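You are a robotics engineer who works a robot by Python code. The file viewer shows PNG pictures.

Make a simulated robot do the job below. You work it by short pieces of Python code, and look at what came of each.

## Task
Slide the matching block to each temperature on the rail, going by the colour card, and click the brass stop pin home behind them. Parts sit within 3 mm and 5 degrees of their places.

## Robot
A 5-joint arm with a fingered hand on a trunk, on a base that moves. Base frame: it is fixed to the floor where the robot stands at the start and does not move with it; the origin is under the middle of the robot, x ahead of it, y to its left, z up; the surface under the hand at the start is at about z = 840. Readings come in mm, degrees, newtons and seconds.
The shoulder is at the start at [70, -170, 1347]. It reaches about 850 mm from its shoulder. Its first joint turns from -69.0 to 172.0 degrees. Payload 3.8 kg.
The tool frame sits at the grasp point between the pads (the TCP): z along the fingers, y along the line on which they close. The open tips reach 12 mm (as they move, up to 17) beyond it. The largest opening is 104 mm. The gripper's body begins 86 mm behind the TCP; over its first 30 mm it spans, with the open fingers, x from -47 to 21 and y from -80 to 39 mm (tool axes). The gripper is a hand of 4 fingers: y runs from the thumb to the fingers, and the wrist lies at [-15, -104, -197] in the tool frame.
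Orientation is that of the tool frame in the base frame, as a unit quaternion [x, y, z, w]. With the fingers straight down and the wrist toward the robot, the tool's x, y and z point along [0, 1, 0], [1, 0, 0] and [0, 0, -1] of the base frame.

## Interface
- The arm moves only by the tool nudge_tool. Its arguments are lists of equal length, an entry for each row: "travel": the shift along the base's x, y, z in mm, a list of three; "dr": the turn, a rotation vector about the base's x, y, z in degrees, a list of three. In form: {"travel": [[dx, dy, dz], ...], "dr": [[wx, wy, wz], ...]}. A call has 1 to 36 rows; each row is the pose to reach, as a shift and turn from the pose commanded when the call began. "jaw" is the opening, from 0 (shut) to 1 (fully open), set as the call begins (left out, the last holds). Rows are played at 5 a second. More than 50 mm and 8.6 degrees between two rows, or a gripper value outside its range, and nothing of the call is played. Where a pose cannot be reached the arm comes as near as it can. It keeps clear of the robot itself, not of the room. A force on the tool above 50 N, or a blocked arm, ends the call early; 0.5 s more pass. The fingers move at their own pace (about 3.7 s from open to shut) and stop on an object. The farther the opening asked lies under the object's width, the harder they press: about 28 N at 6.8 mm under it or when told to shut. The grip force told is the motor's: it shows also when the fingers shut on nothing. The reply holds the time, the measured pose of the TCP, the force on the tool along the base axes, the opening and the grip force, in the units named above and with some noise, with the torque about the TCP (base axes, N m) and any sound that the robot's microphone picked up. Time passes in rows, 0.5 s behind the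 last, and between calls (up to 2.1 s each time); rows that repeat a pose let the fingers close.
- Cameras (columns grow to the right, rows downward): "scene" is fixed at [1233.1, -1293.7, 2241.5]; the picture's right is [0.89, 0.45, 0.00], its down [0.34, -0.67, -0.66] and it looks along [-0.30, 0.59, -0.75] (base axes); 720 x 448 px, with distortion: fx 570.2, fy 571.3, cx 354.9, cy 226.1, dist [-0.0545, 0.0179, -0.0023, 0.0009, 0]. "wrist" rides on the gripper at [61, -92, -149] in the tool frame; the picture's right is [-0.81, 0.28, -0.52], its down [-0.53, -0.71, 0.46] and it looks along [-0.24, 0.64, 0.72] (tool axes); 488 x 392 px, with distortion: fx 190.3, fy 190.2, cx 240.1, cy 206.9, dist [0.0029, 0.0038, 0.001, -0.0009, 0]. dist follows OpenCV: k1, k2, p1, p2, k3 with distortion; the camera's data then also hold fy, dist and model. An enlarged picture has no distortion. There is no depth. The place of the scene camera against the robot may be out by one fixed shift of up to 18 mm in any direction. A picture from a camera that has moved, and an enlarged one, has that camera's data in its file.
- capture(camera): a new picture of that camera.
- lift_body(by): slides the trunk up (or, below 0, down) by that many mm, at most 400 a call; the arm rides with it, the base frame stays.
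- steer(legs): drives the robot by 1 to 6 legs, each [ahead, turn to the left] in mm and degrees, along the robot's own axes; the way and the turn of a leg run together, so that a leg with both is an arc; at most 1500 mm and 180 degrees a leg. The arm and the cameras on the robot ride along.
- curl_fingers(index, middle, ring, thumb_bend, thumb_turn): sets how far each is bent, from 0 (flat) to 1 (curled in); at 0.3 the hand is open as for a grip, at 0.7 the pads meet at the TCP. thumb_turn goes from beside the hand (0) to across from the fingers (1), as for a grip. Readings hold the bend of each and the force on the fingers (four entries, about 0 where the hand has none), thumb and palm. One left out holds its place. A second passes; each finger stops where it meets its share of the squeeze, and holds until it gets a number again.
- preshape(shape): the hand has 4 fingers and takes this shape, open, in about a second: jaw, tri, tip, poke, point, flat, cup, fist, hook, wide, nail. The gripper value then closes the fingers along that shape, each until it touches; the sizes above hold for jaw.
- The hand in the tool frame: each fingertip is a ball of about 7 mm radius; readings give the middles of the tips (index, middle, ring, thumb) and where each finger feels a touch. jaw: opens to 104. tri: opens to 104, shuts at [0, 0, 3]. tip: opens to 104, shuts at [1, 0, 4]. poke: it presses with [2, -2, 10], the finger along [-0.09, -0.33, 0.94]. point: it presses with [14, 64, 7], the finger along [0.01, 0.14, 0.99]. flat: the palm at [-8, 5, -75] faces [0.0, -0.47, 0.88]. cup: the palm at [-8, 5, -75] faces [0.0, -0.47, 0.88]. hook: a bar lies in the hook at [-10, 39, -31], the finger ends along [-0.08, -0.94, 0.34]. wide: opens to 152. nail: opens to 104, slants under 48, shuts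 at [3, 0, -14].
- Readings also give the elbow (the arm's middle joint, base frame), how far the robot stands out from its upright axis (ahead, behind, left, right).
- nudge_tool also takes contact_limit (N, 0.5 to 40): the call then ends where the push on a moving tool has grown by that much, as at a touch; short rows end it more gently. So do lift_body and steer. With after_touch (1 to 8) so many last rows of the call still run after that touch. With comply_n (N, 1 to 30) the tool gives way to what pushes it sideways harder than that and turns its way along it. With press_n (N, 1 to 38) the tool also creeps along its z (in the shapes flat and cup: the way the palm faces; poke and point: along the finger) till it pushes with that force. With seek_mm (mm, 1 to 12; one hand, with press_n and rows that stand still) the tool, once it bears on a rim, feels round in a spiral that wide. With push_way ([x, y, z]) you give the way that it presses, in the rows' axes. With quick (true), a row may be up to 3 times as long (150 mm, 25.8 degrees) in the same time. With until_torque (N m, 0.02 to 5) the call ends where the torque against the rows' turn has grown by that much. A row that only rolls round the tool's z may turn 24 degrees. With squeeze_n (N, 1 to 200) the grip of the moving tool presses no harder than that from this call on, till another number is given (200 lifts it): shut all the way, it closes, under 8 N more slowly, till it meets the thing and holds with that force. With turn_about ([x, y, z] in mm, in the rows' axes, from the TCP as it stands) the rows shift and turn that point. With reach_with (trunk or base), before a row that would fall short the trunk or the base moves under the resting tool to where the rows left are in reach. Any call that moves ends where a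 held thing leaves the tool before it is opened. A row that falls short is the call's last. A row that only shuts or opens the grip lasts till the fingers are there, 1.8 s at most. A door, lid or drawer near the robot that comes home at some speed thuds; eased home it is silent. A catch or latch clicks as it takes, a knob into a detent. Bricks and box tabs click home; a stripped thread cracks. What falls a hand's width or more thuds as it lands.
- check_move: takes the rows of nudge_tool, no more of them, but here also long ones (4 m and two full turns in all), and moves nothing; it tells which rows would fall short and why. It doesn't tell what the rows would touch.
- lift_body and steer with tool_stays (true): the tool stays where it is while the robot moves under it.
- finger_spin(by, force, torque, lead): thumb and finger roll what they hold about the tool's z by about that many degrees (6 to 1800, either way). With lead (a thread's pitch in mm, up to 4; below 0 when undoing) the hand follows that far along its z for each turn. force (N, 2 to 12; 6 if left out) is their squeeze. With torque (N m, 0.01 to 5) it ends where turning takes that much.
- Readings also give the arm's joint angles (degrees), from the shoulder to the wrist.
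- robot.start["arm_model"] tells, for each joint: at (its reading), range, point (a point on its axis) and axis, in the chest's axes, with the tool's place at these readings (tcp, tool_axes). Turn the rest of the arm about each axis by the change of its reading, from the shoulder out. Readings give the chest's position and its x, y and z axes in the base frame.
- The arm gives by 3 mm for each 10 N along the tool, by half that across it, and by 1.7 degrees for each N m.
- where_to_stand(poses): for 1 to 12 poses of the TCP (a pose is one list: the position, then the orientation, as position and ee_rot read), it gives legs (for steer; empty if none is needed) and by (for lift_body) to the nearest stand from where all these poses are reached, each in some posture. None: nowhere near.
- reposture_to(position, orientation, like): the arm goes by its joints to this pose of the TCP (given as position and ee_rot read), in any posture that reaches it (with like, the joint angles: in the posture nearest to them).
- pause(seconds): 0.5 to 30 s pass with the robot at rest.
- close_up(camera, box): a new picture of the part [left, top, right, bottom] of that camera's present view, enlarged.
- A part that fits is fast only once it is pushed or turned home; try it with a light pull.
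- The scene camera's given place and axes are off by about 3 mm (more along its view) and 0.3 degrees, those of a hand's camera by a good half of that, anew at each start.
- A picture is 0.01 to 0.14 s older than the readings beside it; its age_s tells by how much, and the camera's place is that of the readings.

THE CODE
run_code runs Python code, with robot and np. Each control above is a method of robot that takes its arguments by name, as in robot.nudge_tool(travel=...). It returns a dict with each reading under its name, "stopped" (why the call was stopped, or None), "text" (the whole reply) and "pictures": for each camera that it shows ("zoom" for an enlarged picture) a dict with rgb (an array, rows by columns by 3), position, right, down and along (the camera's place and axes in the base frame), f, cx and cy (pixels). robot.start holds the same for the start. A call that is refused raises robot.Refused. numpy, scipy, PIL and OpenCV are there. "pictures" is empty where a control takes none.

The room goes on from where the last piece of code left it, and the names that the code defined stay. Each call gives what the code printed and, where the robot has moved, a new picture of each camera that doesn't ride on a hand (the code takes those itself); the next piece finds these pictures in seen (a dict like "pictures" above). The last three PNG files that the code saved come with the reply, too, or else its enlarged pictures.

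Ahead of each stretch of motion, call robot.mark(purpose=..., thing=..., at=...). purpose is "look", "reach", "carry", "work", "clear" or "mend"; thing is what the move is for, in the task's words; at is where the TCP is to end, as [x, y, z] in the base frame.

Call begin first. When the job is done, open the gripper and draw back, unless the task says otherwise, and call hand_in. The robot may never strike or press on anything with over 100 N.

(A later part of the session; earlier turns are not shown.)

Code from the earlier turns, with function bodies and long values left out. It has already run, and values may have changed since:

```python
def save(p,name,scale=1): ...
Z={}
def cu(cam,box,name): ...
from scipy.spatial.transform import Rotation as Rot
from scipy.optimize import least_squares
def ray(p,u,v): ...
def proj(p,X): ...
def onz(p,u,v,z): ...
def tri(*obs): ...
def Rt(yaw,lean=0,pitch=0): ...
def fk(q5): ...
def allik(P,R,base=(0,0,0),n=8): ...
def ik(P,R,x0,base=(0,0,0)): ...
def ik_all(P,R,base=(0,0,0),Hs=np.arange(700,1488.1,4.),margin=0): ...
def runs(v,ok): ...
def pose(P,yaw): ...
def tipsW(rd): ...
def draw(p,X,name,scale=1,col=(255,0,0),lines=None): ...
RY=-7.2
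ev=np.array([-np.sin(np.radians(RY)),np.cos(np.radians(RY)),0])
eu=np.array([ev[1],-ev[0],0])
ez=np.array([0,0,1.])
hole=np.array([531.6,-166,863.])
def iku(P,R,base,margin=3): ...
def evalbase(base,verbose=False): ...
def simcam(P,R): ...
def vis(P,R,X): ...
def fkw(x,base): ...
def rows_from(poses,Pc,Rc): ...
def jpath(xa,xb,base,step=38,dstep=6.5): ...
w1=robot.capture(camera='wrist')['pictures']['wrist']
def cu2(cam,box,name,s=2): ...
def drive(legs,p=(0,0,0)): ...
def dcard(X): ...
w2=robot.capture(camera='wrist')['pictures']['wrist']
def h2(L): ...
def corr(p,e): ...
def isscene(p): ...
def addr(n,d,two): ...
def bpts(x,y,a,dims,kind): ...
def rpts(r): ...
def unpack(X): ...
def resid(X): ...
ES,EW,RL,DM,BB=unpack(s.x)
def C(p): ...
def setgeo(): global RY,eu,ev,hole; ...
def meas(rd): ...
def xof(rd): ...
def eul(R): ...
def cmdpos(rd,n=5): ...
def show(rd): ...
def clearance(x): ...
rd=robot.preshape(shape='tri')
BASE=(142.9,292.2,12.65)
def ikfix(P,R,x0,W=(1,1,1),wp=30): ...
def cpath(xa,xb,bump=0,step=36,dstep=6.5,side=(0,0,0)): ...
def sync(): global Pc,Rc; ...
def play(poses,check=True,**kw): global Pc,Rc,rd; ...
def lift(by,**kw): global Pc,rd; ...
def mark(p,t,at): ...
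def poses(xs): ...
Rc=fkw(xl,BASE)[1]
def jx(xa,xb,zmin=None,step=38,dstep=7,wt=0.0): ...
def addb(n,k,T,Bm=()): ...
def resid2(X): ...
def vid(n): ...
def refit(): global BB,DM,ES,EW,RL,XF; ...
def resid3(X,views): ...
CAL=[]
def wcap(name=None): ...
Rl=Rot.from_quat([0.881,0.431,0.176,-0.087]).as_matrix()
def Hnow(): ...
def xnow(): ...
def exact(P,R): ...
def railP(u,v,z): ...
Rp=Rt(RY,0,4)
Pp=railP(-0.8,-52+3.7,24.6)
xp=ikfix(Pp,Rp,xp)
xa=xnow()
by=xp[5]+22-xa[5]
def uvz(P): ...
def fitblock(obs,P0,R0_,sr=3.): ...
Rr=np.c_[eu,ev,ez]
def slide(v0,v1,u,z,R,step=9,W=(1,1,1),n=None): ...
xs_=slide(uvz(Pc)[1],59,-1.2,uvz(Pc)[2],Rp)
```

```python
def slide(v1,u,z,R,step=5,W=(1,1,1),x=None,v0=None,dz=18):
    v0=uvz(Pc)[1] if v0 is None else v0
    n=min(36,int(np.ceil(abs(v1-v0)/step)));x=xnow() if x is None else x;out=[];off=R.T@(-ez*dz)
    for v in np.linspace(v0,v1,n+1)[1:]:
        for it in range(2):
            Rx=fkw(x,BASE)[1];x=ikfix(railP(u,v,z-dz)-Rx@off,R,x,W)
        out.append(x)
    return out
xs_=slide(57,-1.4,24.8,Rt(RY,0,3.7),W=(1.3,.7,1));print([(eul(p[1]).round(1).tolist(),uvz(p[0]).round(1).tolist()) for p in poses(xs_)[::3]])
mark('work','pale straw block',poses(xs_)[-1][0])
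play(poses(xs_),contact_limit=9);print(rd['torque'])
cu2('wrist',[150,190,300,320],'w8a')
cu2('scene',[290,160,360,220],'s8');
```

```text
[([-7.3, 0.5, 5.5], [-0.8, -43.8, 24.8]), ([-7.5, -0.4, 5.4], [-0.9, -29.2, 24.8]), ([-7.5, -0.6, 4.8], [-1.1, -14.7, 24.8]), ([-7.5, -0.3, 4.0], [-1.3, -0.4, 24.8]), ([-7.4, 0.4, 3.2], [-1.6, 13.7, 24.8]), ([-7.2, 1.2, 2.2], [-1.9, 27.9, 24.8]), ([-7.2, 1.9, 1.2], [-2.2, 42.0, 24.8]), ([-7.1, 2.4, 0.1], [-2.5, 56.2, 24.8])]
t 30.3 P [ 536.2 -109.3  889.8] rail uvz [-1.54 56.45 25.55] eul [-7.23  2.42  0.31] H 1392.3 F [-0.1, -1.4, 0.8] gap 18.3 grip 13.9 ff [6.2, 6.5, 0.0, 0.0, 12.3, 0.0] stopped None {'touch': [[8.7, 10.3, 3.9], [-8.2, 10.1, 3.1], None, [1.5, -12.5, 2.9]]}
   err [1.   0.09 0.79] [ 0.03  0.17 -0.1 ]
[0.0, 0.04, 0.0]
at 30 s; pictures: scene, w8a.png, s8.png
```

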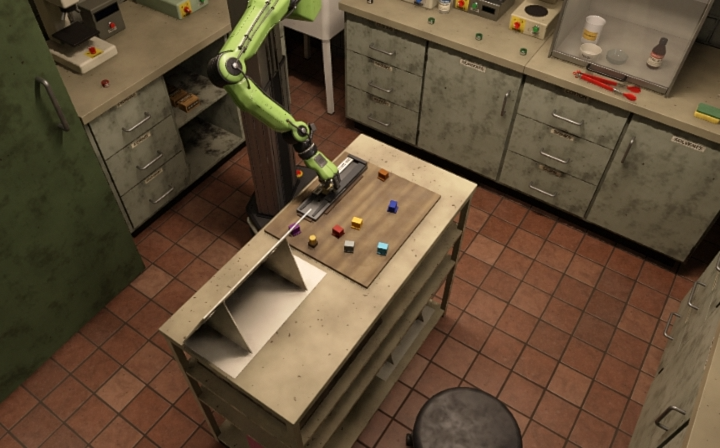

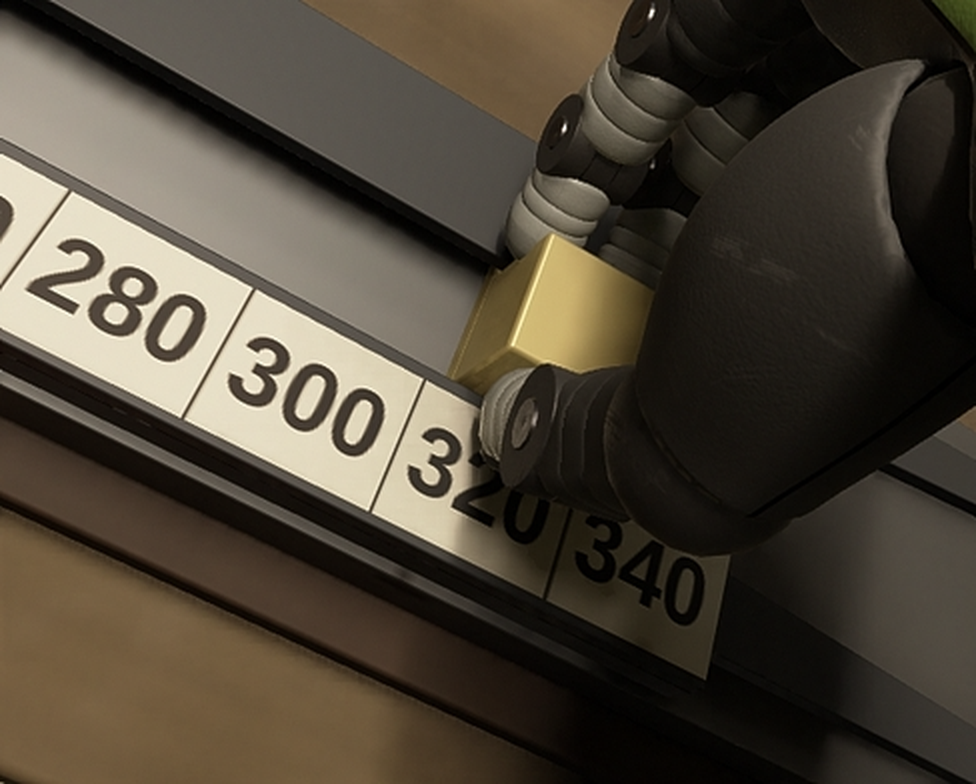

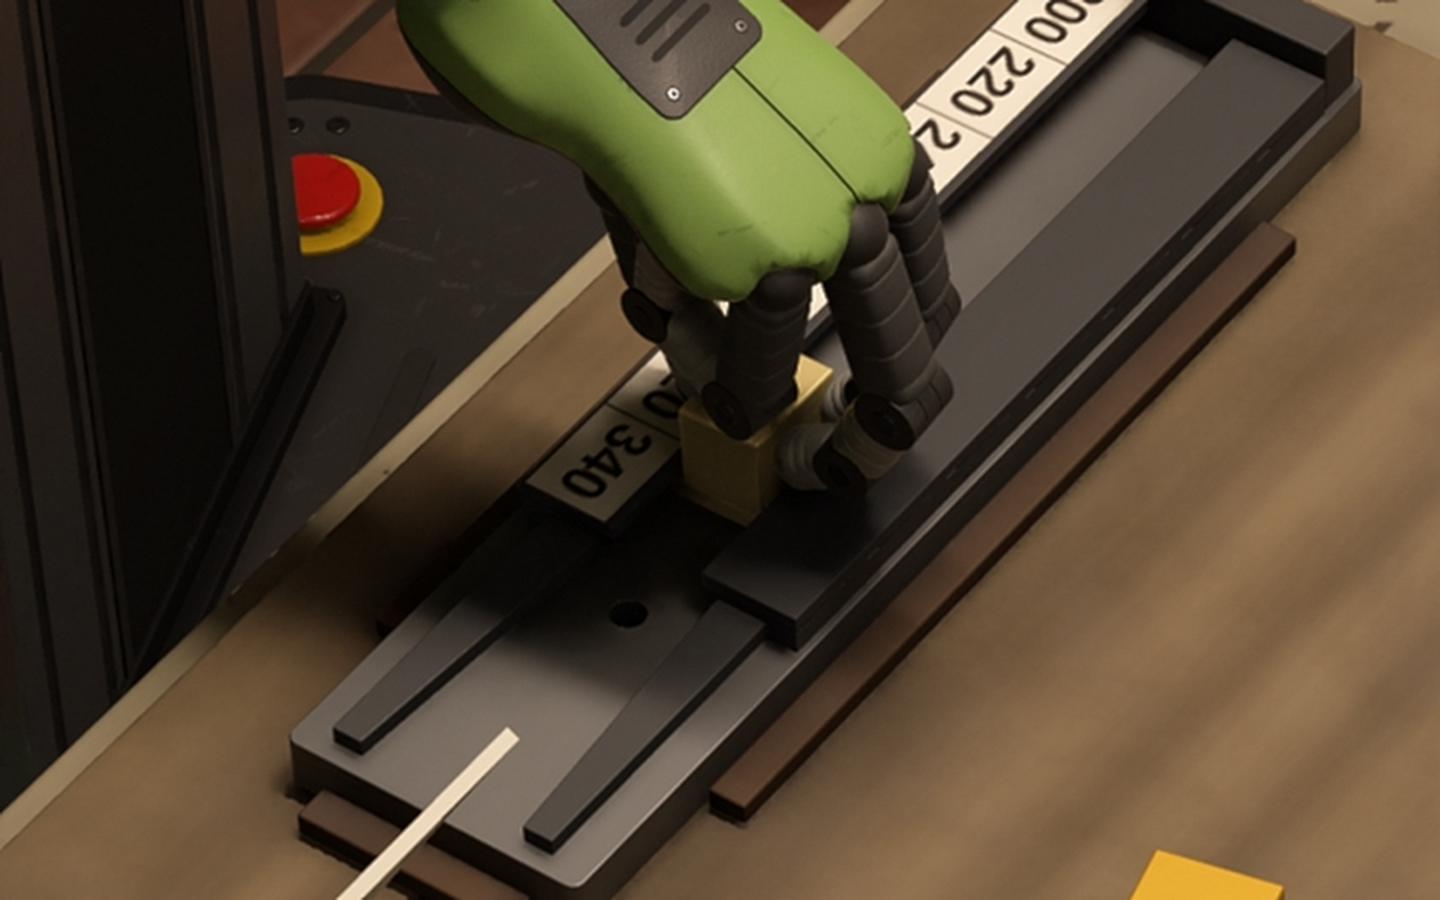

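```python
ZB=DM[4]
def grasp_pose(k,yaw,lean,pitch=0,h=24.5):
    R=Rt(yaw,lean,pitch);o=R@[0,0,3.5];return np.array([BB[k][0]-o[0],BB[k][1]-o[1],ZB+h]),R
def depart(up=(7,16,26),W=(1,1,1.5)):
    x=xnow();out=[]
    for d in up:
        x=ikfix(Pc+ez*d,Rc,x,W);out.append(x)
    return out
def desc(xs): print([(uvz(p[0]).round().tolist(),eul(p[1]).round().tolist(),round(clearance(x))) for x,p in zip(xs,poses(xs))])
def release(jaw,n=3): return play([(Pc,Rc)]*n,check=False,jaw=jaw)
Pg,Rg=grasp_pose('gold',BB['gold'][2]+90,-15);xg=exact(Pg,Rg);print(xg,clearance(xg))
d=depart();xs_=d+jx(d[-1],xg,zmin=915);desc(xs_)
mark('clear','pale straw block',Pc+ez*26)
release(0.40,1)
mark('reach','straw block',Pg)
play(poses(xs_));print(rd['fingertips'])
wcap('w9');print(CAL[-1])
def overlay(cam,k,name,half=45):
    p=robot.capture(camera=cam)['pictures'][cam];X=bpts(*BB[k],DM,'t');c=proj(C(p),X.mean(0))[0]
    z=robot.close_up(camera=cam,box=[int(c[0]-half*1.25),int(c[1]-half),int(c[0]+half*1.25),int(c[1]+half)])['pictures']['zoom'];Z[name]=z
    draw(C(z),X,name+'.png',2,lines=[(0,1),(1,2),(2,3),(3,0)])
overlay('wrist','gold','w9a')
```

```text
[ -58.35  106.23   85.57  -12.52  103.65 1276.07] 164.2705713765697
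[([-3.0, 56.0, 32.0], [-7.0, 2.0, 2.0], 221), ([-3.0, 56.0, 41.0], [-8.0, -0.0, 4.0], 222), ([-3.0, 56.0, 51.0], [-9.0, -5.0, 4.0], 221), ([14.0, 49.0, 56.0], [-7.0, -6.0, 3.0], 214), ([37.0, 38.0, 64.0], [-5.0, -7.0, 3.0], 203), ([65.0, 27.0, 75.0], [-2.0, -9.0, 2.0], 188), ([94.0, 15.0, 89.0], [0.0, -10.0, 1.0], 174), ([121.0, 4.0, 104.0], [2.0, -12.0, 1.0], 164), ([144.0, -3.0, 117.0], [4.0, -14.0, 0.0], 157), ([159.0, -8.0, 128.0], [5.0, -15.0, 0.0], 154)]
t 31.7 P [ 536.5 -109.2  889.6] rail uvz [-1.26 56.59 25.35] eul [-7.22  2.43  0.15] H 1392.3 F [-0.6, 0.8, 0.5] gap 41.1 grip 0.0 ff [0.0, 0.0, 0.0, 0.0, 0.1, 0.1] stopped None {'mean force': [-0.04, -0.1, 0.32]}
   err [1.3  0.19 0.59] [ 0.02  0.01 -0.1 ]
t 34.5 P [ 688.  -194.8  991.5] rail uvz [160.03  -8.73 127.25] eul [  5.29 -14.89  -0.21] H 1390.9 F [0.2, 0.7, -1.0] gap 41.3 grip 0.0 ff [0.1, 0.1, 0.0, 0.1, 0.1, 0.1] stopped None {}
   err [ 0.62 -0.37 -0.38] [ 0.13 -0.19 -0.15]
[[9.0, 26.5, 3.5], [-9.0, 27.4, 4.1], [-25.5, -6.8, -54.6], [0.6, -29.0, 2.9]]
[  61.59  -89.93 -149.47]
at 35 s; pictures: scene, w9.png, w9a.png
```

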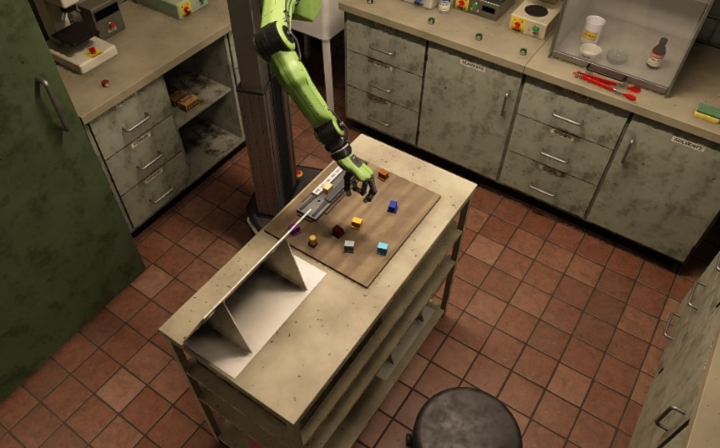

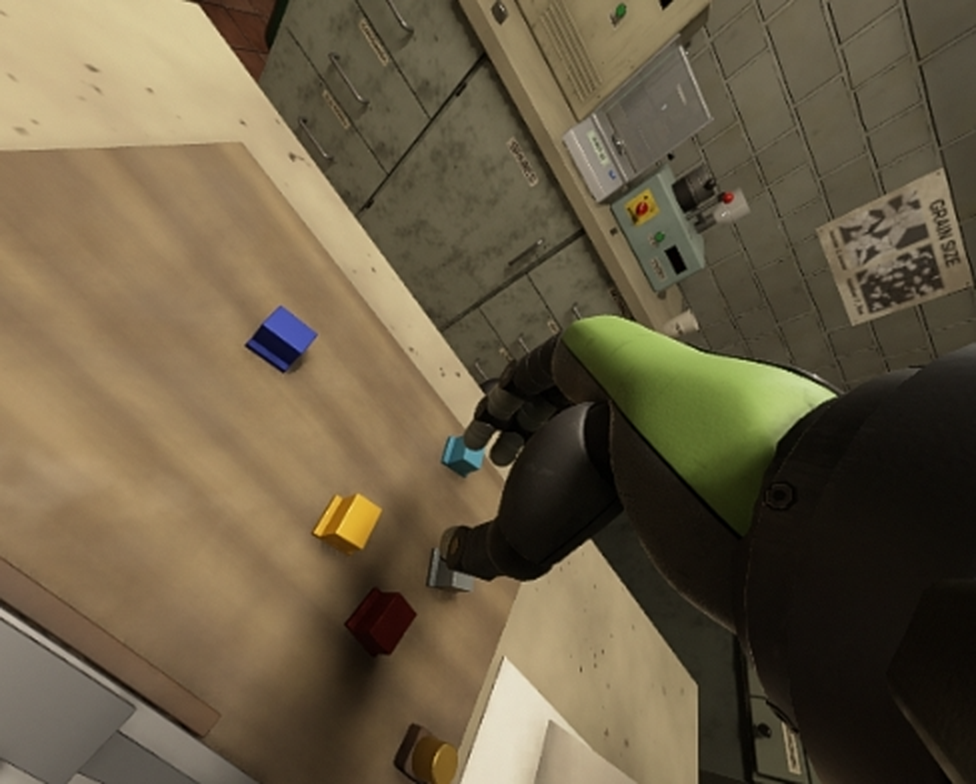

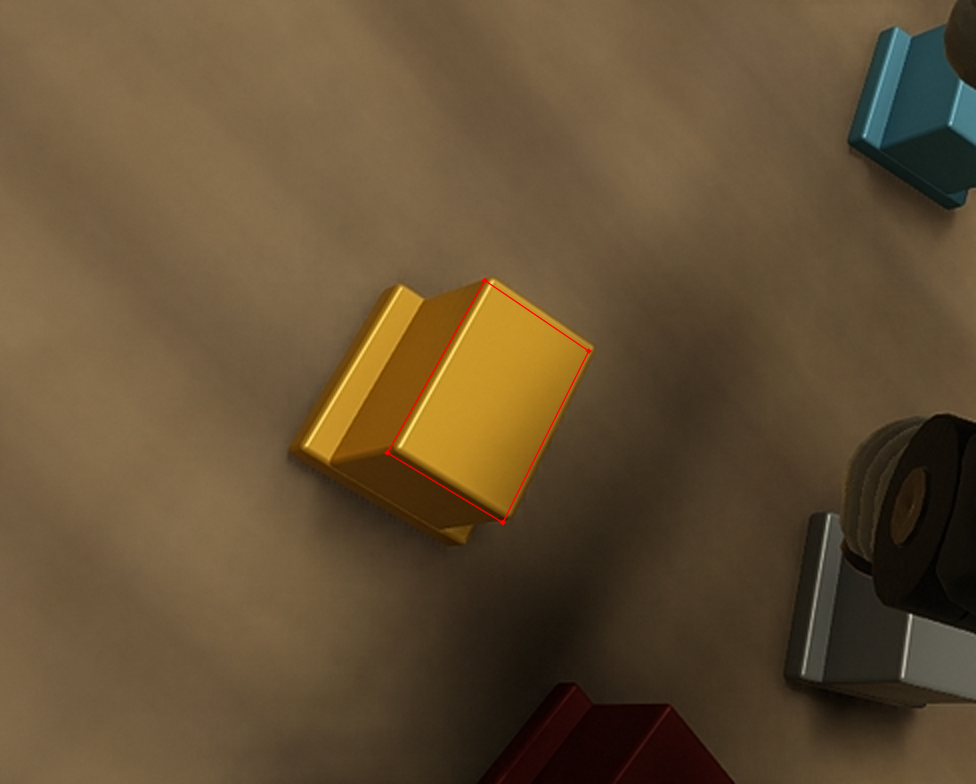

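```python
def grip(n=14):
    play([(Pc,Rc)],check=False,jaw=0.0,squeeze_n=n);print(rd['fingertips'])
lift(Pg[2]-Pc[2])
if not rd['stopped']: grip()
cu2('wrist',[180,190,300,300],'w10a')
cu2('scene',[325,190,390,240],'s10');
```

```text
t 36.4 P [ 688.3 -194.9  875.6] rail uvz [160.34  -8.79  11.35] eul [  5.3  -14.97  -0.12] H 1275.7 F [0.2, 0.2, 0.3] gap 41.3 grip 0.1 ff [0.1, 0.1, 0.1, 0.0, 0.0, 0.0] stopped None {}
   err [ 0.92 -0.47  0.25]
t 37.9 P [ 688.1 -195.3  875.1] rail uvz [160.19  -9.22  10.85] eul [  5.3  -14.97  -0.12] H 1275.7 F [0.1, -0.8, 0.5] gap 24.0 grip 14.1 ff [7.0, 6.5, 0.0, 0.0, 13.3, 0.0] stopped None {'mean force': [0.1, -0.06, 0.42], 'touch': [[9.0, 14.8, 4.0], [-9.4, 13.8, 3.5], None, [-0.5, -15.5, 2.9]]}
   err [ 0.72 -0.87 -0.25] [ 0.04 -0.11 -0.16]
[[9.3, 18.3, 3.8], [-9.3, 17.3, 4.0], [-24.4, -7.6, -61.0], [0.1, -21.1, 3.2]]
at 38 s; pictures: scene, w10a.png, s10.png
```

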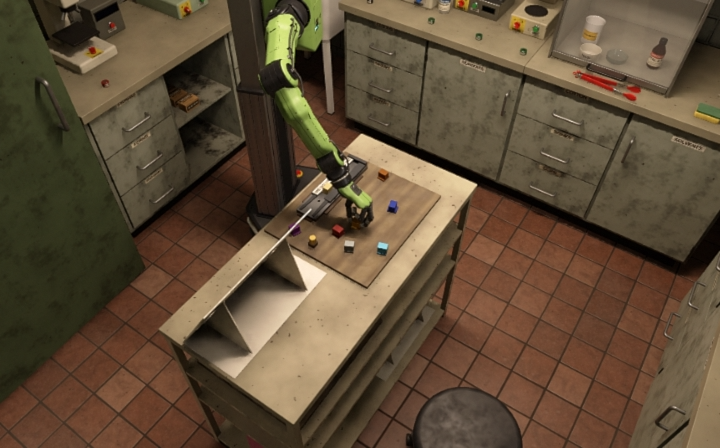

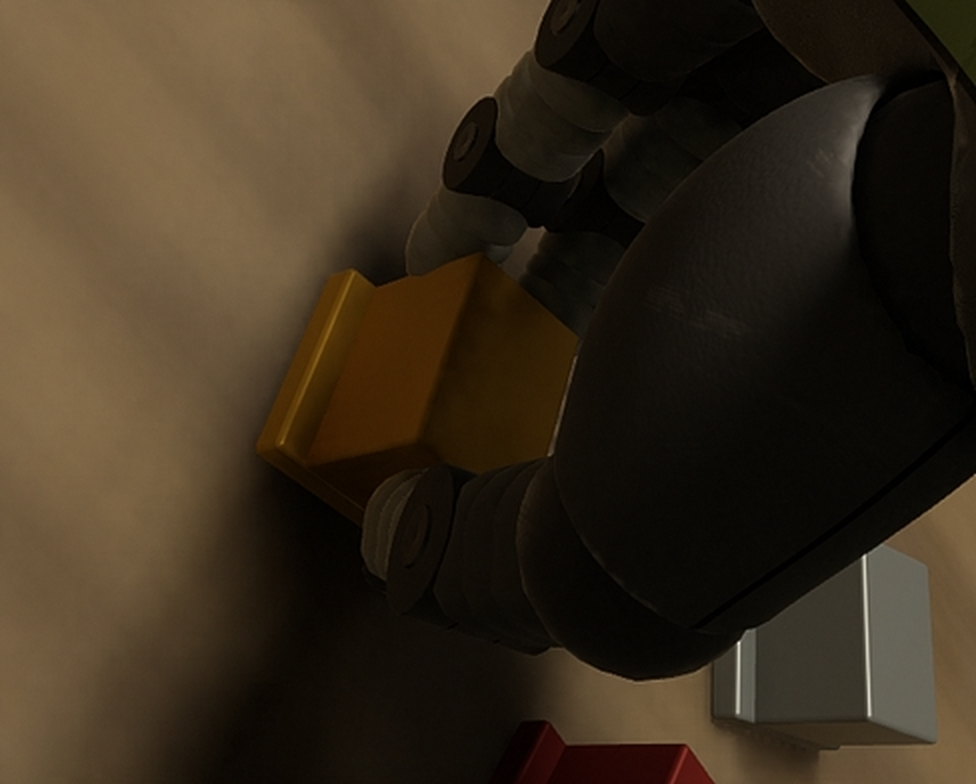

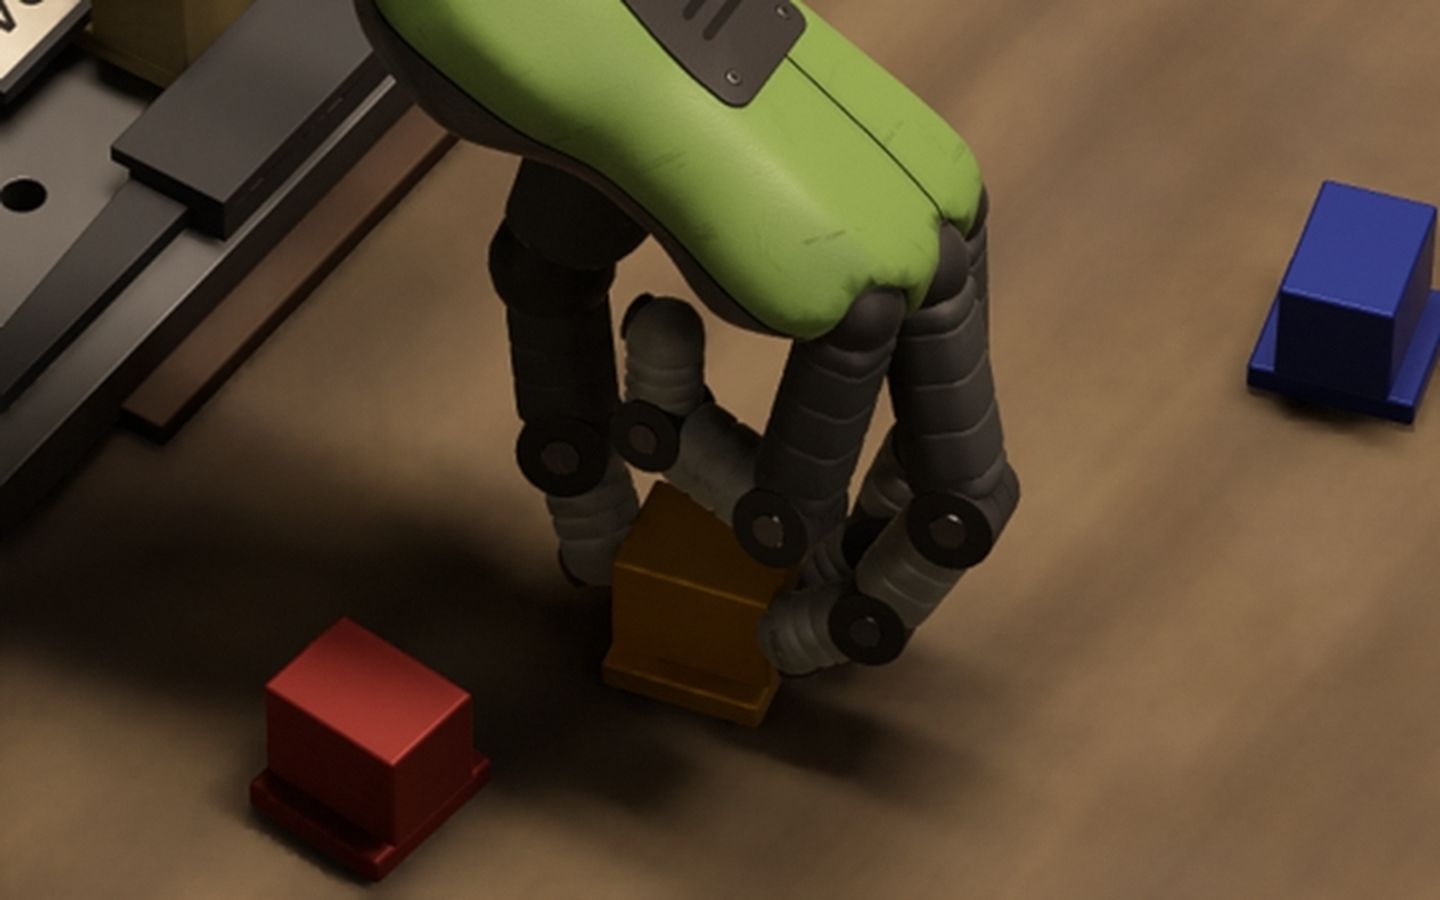

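```python
def place_pose(k,Pg,Rg,dyaw,v=-52,du=0):
    Rz=Rot.from_euler('z',dyaw,degrees=True).as_matrix()
    return railP(du,v,0)+Rz@(Pg-np.r_[BB[k][:2],ZB]),Rz@Rg
def plan_carry(Pp,Rp,dH,hov=20,zmin=905,W=(1,1,1.5)):
    xp=exact(Pp,Rp);print('exact',xp);xp[5]+=dH;xp=ikfix(Pp,Rp,xp,W);print(xp,eul(fkw(xp,BASE)[1]),clearance(xp))
    xa=xnow();by=xp[5]+hov-xa[5];xa[5]+=by;xs_=jx(xa,xp,zmin=zmin,wt=.5);print('lift',by);desc(xs_);return by,xs_,xp
Pp,Rp=place_pose('gold',Pg,Rg,RY-BB['gold'][2])
by,xs_,xp=plan_carry(Pp,Rp,6)
assert min(clearance(x) for x in xs_)>25 and by>45
mark('carry','straw block',Pp)
lift(by);print(rd['fingertips']);play(poses(xs_));print(rd['fingertips']);wcap('w11');print(CAL[-1])
cu2('wrist',[150,170,300,300],'w11a')
cu2('scene',[280,170,350,230],'s11');
```

```text
exact [ -62.8    89.57   62.63   57.02   21.93 1322.73]
[ -62.91   89.27   63.84   54.42   21.33 1328.73] [ 82.48 -15.62   1.24] 95.28993685287863
lift 72.65490112410384
[([156.0, -10.0, 82.0], [8.0, -15.0, 1.0], 154), ([151.0, -12.0, 80.0], [12.0, -15.0, 2.0], 149), ([145.0, -14.0, 78.0], [17.0, -14.0, 3.0], 144), ([138.0, -17.0, 75.0], [22.0, -14.0, 4.0], 139), ([129.0, -19.0, 71.0], [28.0, -14.0, 5.0], 133), ([119.0, -22.0, 67.0], [35.0, -14.0, 5.0], 125), ([107.0, -25.0, 63.0], [41.0, -13.0, 5.0], 119), ([93.0, -29.0, 59.0], [48.0, -13.0, 5.0], 113), ([79.0, -32.0, 55.0], [54.0, -13.0, 5.0], 108), ([64.0, -36.0, 51.0], [60.0, -13.0, 5.0], 104), ([49.0, -40.0, 48.0], [66.0, -14.0, 4.0], 101), ([34.0, -43.0, 46.0], [71.0, -14.0, 3.0], 99), ([21.0, -47.0, 45.0], [76.0, -15.0, 2.0], 99), ([9.0, -50.0, 45.0], [80.0, -15.0, 2.0], 100), ([-1.0, -52.0, 45.0], [82.0, -16.0, 1.0], 101)]
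t 39.3 P [ 688.4 -196.7  946.7] rail uvz [160.67 -10.57  82.45] eul [  5.27 -14.82  -0.3 ] H 1348.9 F [0.4, -1.5, -1.5] gap 23.5 grip 14.1 ff [6.7, 6.4, 0.1, 0.0, 13.2, 0.0] stopped None {'touch': [[9.6, 12.6, 3.2], [-9.1, 13.2, 4.5], None, [0.2, -15.7, 2.8]]}
   err [ 1.02 -2.27 -1.31]
[[9.3, 18.3, 3.8], [-9.3, 17.3, 4.0], [-25.1, -5.3, -65.1], [-0.1, -21.7, 2.6]]
t 43.2 P [ 523.  -216.4  908.8] rail uvz [ -0.8  -51.46  44.55] eul [ 82.39 -15.39   1.06] H 1349.9 F [-0.4, -0.1, -1.3] gap 23.5 grip 14.0 ff [7.2, 5.9, 0.1, 0.1, 13.1, 0.0] stopped None {'touch': [[8.9, 14.7, 4.3], [-8.1, 12.5, 3.9], None, [1.3, -16.2, 2.3]]}
   err [0.17 0.53 0.04] [ 0.21  0.2  -0.04]
[[9.3, 18.3, 3.8], [-9.3, 17.3, 4.0], [-24.8, -4.2, -65.2], [0.1, -21.7, 2.4]]
[  60.65  -91.71 -149.55]
at 43 s; pictures: scene, w11.png, w11a.png, s11.png
```

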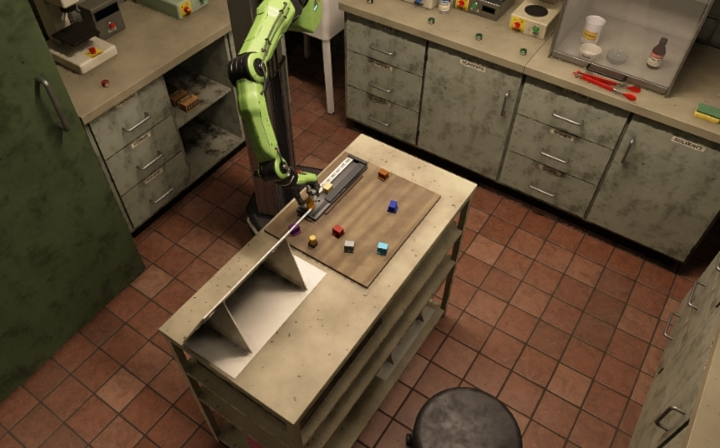

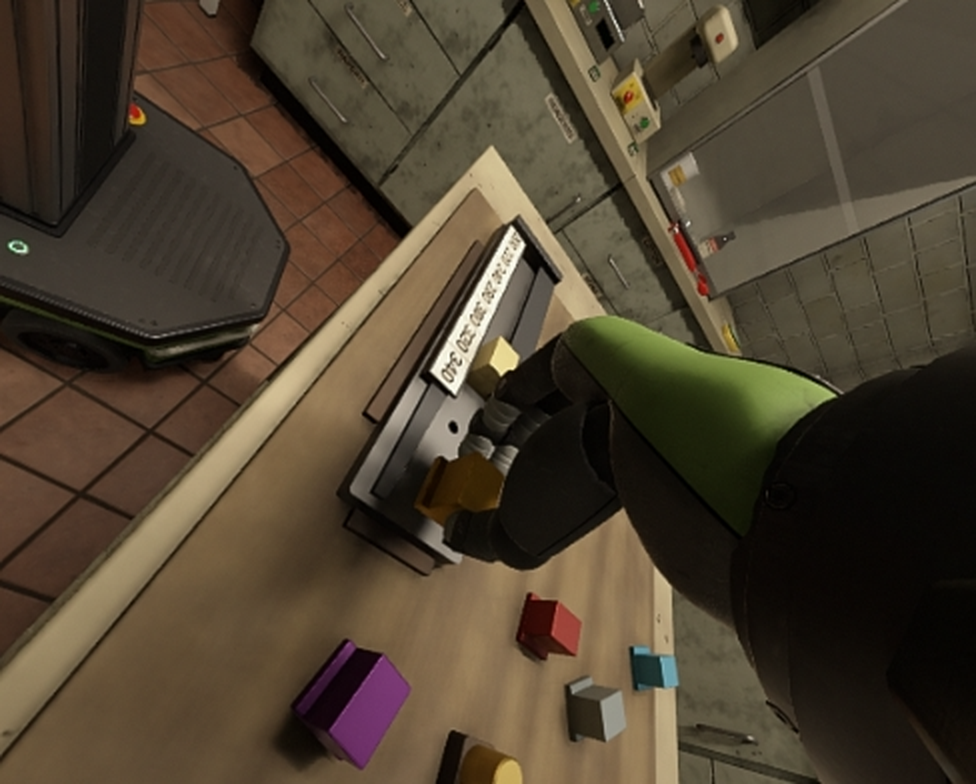

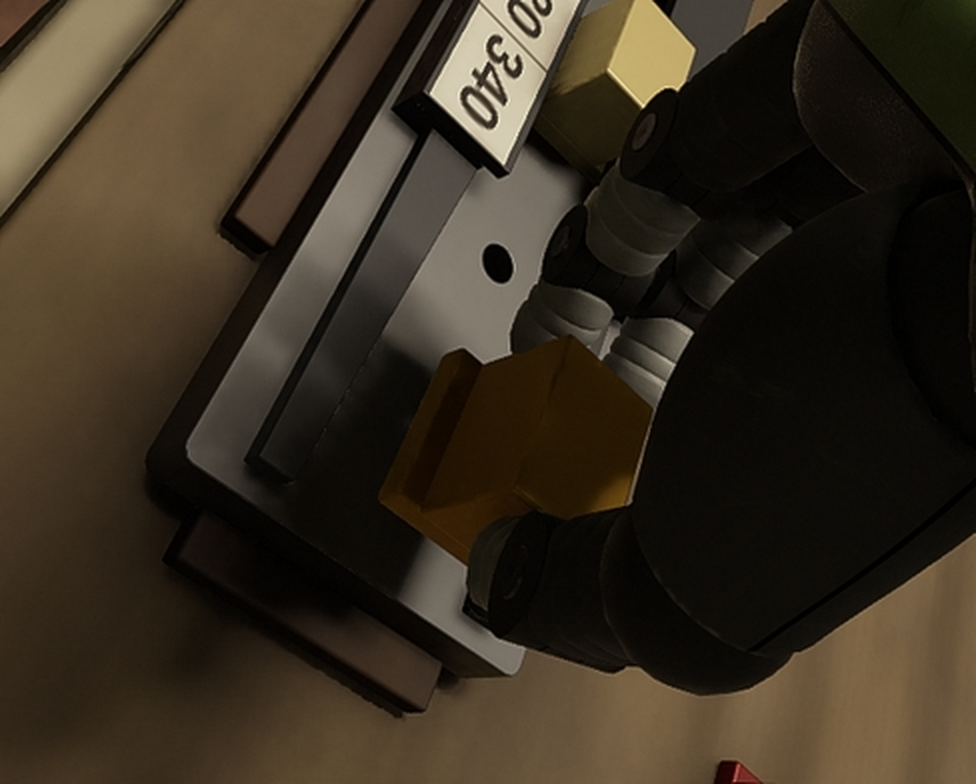

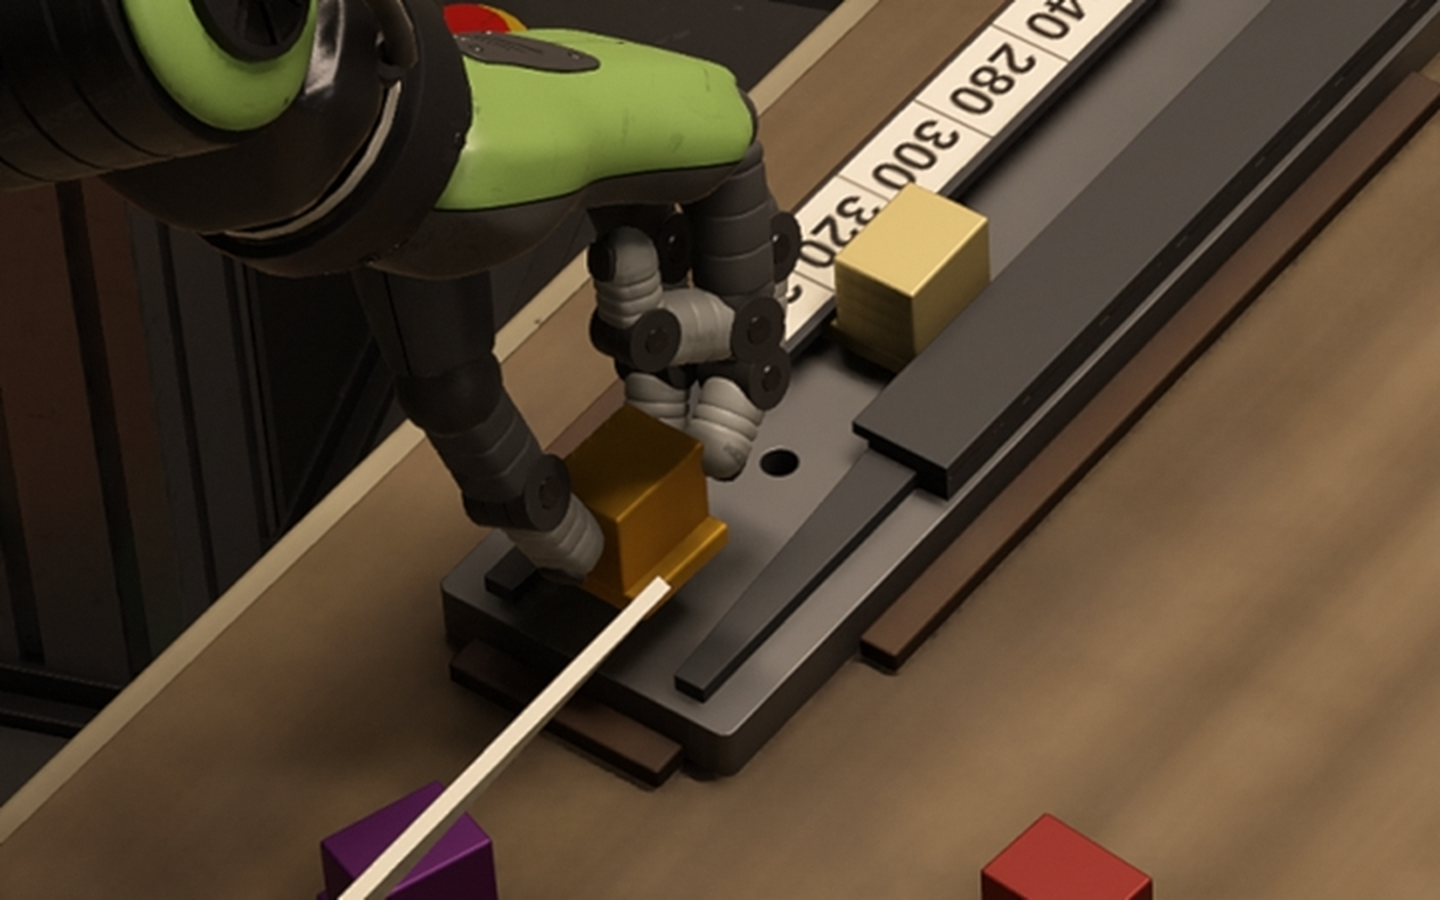

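```python
print('hole direct',uvz(onz(C(Z['w11a']),*h2([(497.5,263)])[0],hole[2])),uvz(onz(C(Z['s11']),*h2([(779.5,462.5)])[0],hole[2])))
fitblock([('w11a',(-10.7,14.7,27.3),(568,335)),('w11a',(10.7,14.7,27.3),(652,411)),('w11a',(-10.7,-14.7,27.3),(515,487)),('w11a',(-15.7,-14.7,.3),(378,498)),('w11a',(-15.7,14.7,4.7),(463,348)),('s11',(-10.7,14.7,27.3),(629,403)),('s11',(10.7,14.7,27.3),(704,444)),('s11',(10.7,-14.7,27.3),(617,518)),('s11',(15.7,14.7,4.7),(727,524)),('s11',(15.7,14.7,.3),(727,541))],railP(0,-52,20),Rr);print(uvz(Pc))
print(uvz([onz(C(Z['s11']),*uv,hole[2]+27) for uv in h2([(911,183),(989,220),(913,296),(835,258)])]))
P,R=Pc,Rc
for n,uv,xx in [('s11',(768,378),-17),('w11a',(564,241),17),('w11a',(645,131),19),('s11',(548,492),-8)]:
    o,d=ray(C(Z[n]),*h2([uv])[0]);o=R.T@(o-P);d=R.T@d;print('joint',o+d*(xx-o[0])/d[0])
```

```text
hole direct [-0.18  1.68  0.  ] [ 0.14  0.2  -0.  ]
block bottom uvz [  0.69 -53.7   20.3 ] rot uvz [-2.12 -0.13 -2.54] res 2.3
[ -0.91 -52.    44.5 ]
[[-10.77  66.36  27.  ]
 [ 10.52  66.65  27.  ]
 [ 10.55  37.73  27.  ]
 [-10.75  37.59  27.  ]]
joint [-17.    32.22  -3.76]
joint [ 17.    23.39 -12.97]
joint [ 19.    29.96 -36.39]
joint [ -8.   -28.7  -15.15]
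at 43 s; pictures: none, as the robot has not moved
```

```python
lift(-20.4,contact_limit=6)
assert not rd['stopped']
xs_=slide(-13.5,-1.4,uvz(Pc)[2],Rt(RY+91.5,-15,0),W=(1,1,1.5));desc(xs_)
mark('work','straw block',poses(xs_)[-1][0])
play(poses(xs_),contact_limit=8)
cu2('scene',[280,170,350,230],'s12');
Pg,Rg=grasp_pose('brown',BB['brown'][2],4);xg=exact(Pg,Rg);print(xg,clearance(xg))
d=depart();xs_=d+jx(d[-1],xg,zmin=915);desc(xs_)
```

```text
t 45.0 P [ 523.1 -217.5  888.7] rail uvz [ -0.56 -52.53  24.45] eul [ 82.39 -15.39   1.06] H 1328.3 F [0.1, -0.1, 1.4] gap 23.4 grip 13.7 ff [7.6, 6.4, 0.0, 0.1, 13.6, 0.0] stopped None {'touch': [[8.8, 12.6, 3.6], [-8.8, 13.3, 4.2], None, [-0.7, -17.1, 2.4]]}
   err [ 0.27 -0.57  0.34]
[([-2.0, -47.0, 24.0], [84.0, -16.0, 1.0], 99), ([-2.0, -42.0, 24.0], [84.0, -15.0, 1.0], 102), ([-1.0, -38.0, 24.0], [84.0, -15.0, 0.0], 106), ([-1.0, -33.0, 24.0], [84.0, -15.0, -0.0], 109), ([-1.0, -28.0, 24.0], [84.0, -15.0, -1.0], 112), ([-1.0, -23.0, 24.0], [84.0, -15.0, -1.0], 114), ([-1.0, -19.0, 24.0], [84.0, -14.0, -1.0], 115), ([-1.0, -14.0, 24.0], [84.0, -14.0, -2.0], 116)]
t 47.1 P [ 528.6 -180.4  889.8] rail uvz [  0.1  -15.03  25.55] eul [ 84.02 -14.07  -1.66] H 1328.8 F [-1.2, -1.3, 4.6] gap 23.2 grip 14.3 ff [6.9, 6.7, 0.0, 0.1, 15.9, 0.1] stopped None {'touch': [[8.4, 13.1, 4.0], [-8.7, 13.1, 4.2], None, [1.0, -17.0, 2.8]]}
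   err [ 1.07 -1.14  1.46] [-0.12  0.08 -0.26]
[ -45.59  125.87   91.45   43.16   76.34 1146.54] 277.2307851243655
[([-1.0, -14.0, 31.0], [84.0, -13.0, -3.0], 112), ([-1.0, -14.0, 40.0], [85.0, -13.0, -5.0], 109), ([-1.0, -14.0, 50.0], [85.0, -12.0, -7.0], 105), ([9.0, 1.0, 56.0], [85.0, -10.0, -7.0], 103), ([23.0, 21.0, 64.0], [84.0, -9.0, -8.0], 105), ([38.0, 44.0, 75.0], [84.0, -6.0, -8.0], 114), ([53.0, 71.0, 88.0], [83.0, -4.0, -8.0], 129), ([67.0, 99.0, 103.0], [83.0, -2.0, -7.0], 152), ([79.0, 127.0, 120.0], [82.0, -0.0, -6.0], 181), ([90.0, 153.0, 137.0], [81.0, 1.0, -5.0], 213), ([98.0, 178.0, 154.0], [81.0, 3.0, -4.0], 245), ([103.0, 198.0, 170.0], [79.0, 3.0, -2.0], 274), ([108.0, 215.0, 183.0], [78.0, 4.0, -1.0], 299), ([110.0, 227.0, 193.0], [78.0, 4.0, 0.0], 318)]
at 47 s; pictures: scene, s12.png
```

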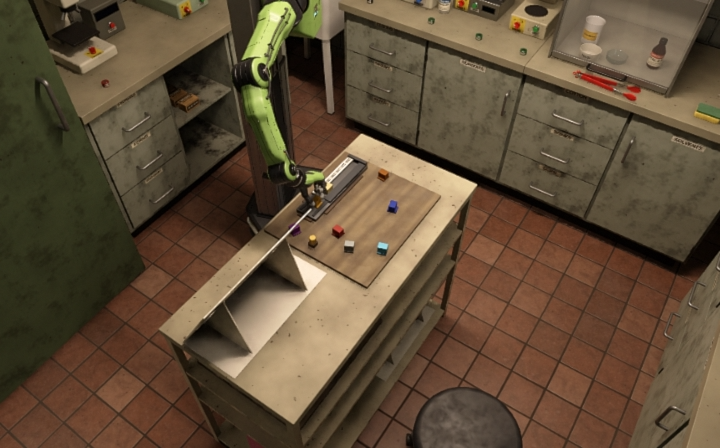

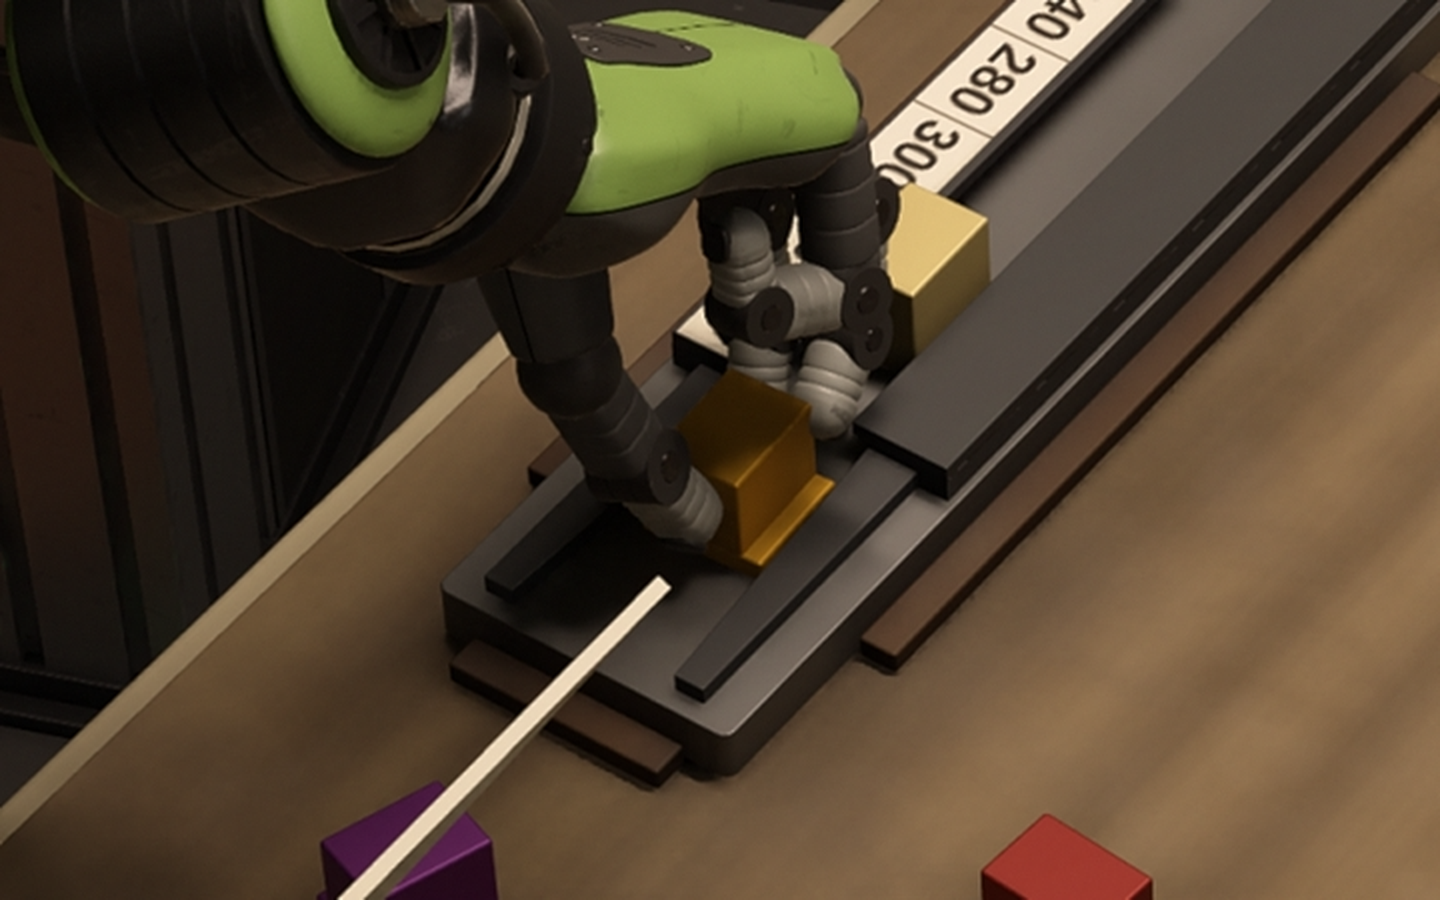

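```python
mark('clear','straw block',Pc+ez*26)
release(0.37,1)
mark('reach','brown block',Pg)
play(poses(xs_));print(rd['fingertips'])
overlay('wrist','brown','w13a',35)
cu2('scene',[280,170,350,230],'s13');
```

```text
t 49.2 P [ 528.8 -180.5  889.6] rail uvz [  0.31 -15.11  25.35] eul [ 84.   -14.06  -1.78] H 1329.2 F [0.4, 0.3, -0.5] gap 37.5 grip 0.1 ff [0.1, 0.0, 0.1, 0.0, 0.0, 0.1] stopped None {'mean force': [-0.21, -0.14, 0.69]}
   err [ 1.27 -1.24  1.26] [-0.01  0.07 -0.24]
t 52.6 P [ 668.7   44.  1056.3] rail uvz [110.06 225.58 192.05] eul [77.71  4.04 -0.03] H 1329.2 F [0.2, -0.4, 0.7] gap 37.9 grip 0.1 ff [0.0, 0.0, 0.0, 0.1, 0.1, 0.0] stopped None {}
   err [-0.19 -1.54 -0.84] [0.03 0.03 0.1 ]
[[9.1, 26.3, 3.7], [-8.7, 26.7, 3.7], [-24.7, -6.7, -55.2], [-1.0, -27.5, 2.5]]
at 53 s; pictures: scene, w13a.png, s13.png
```

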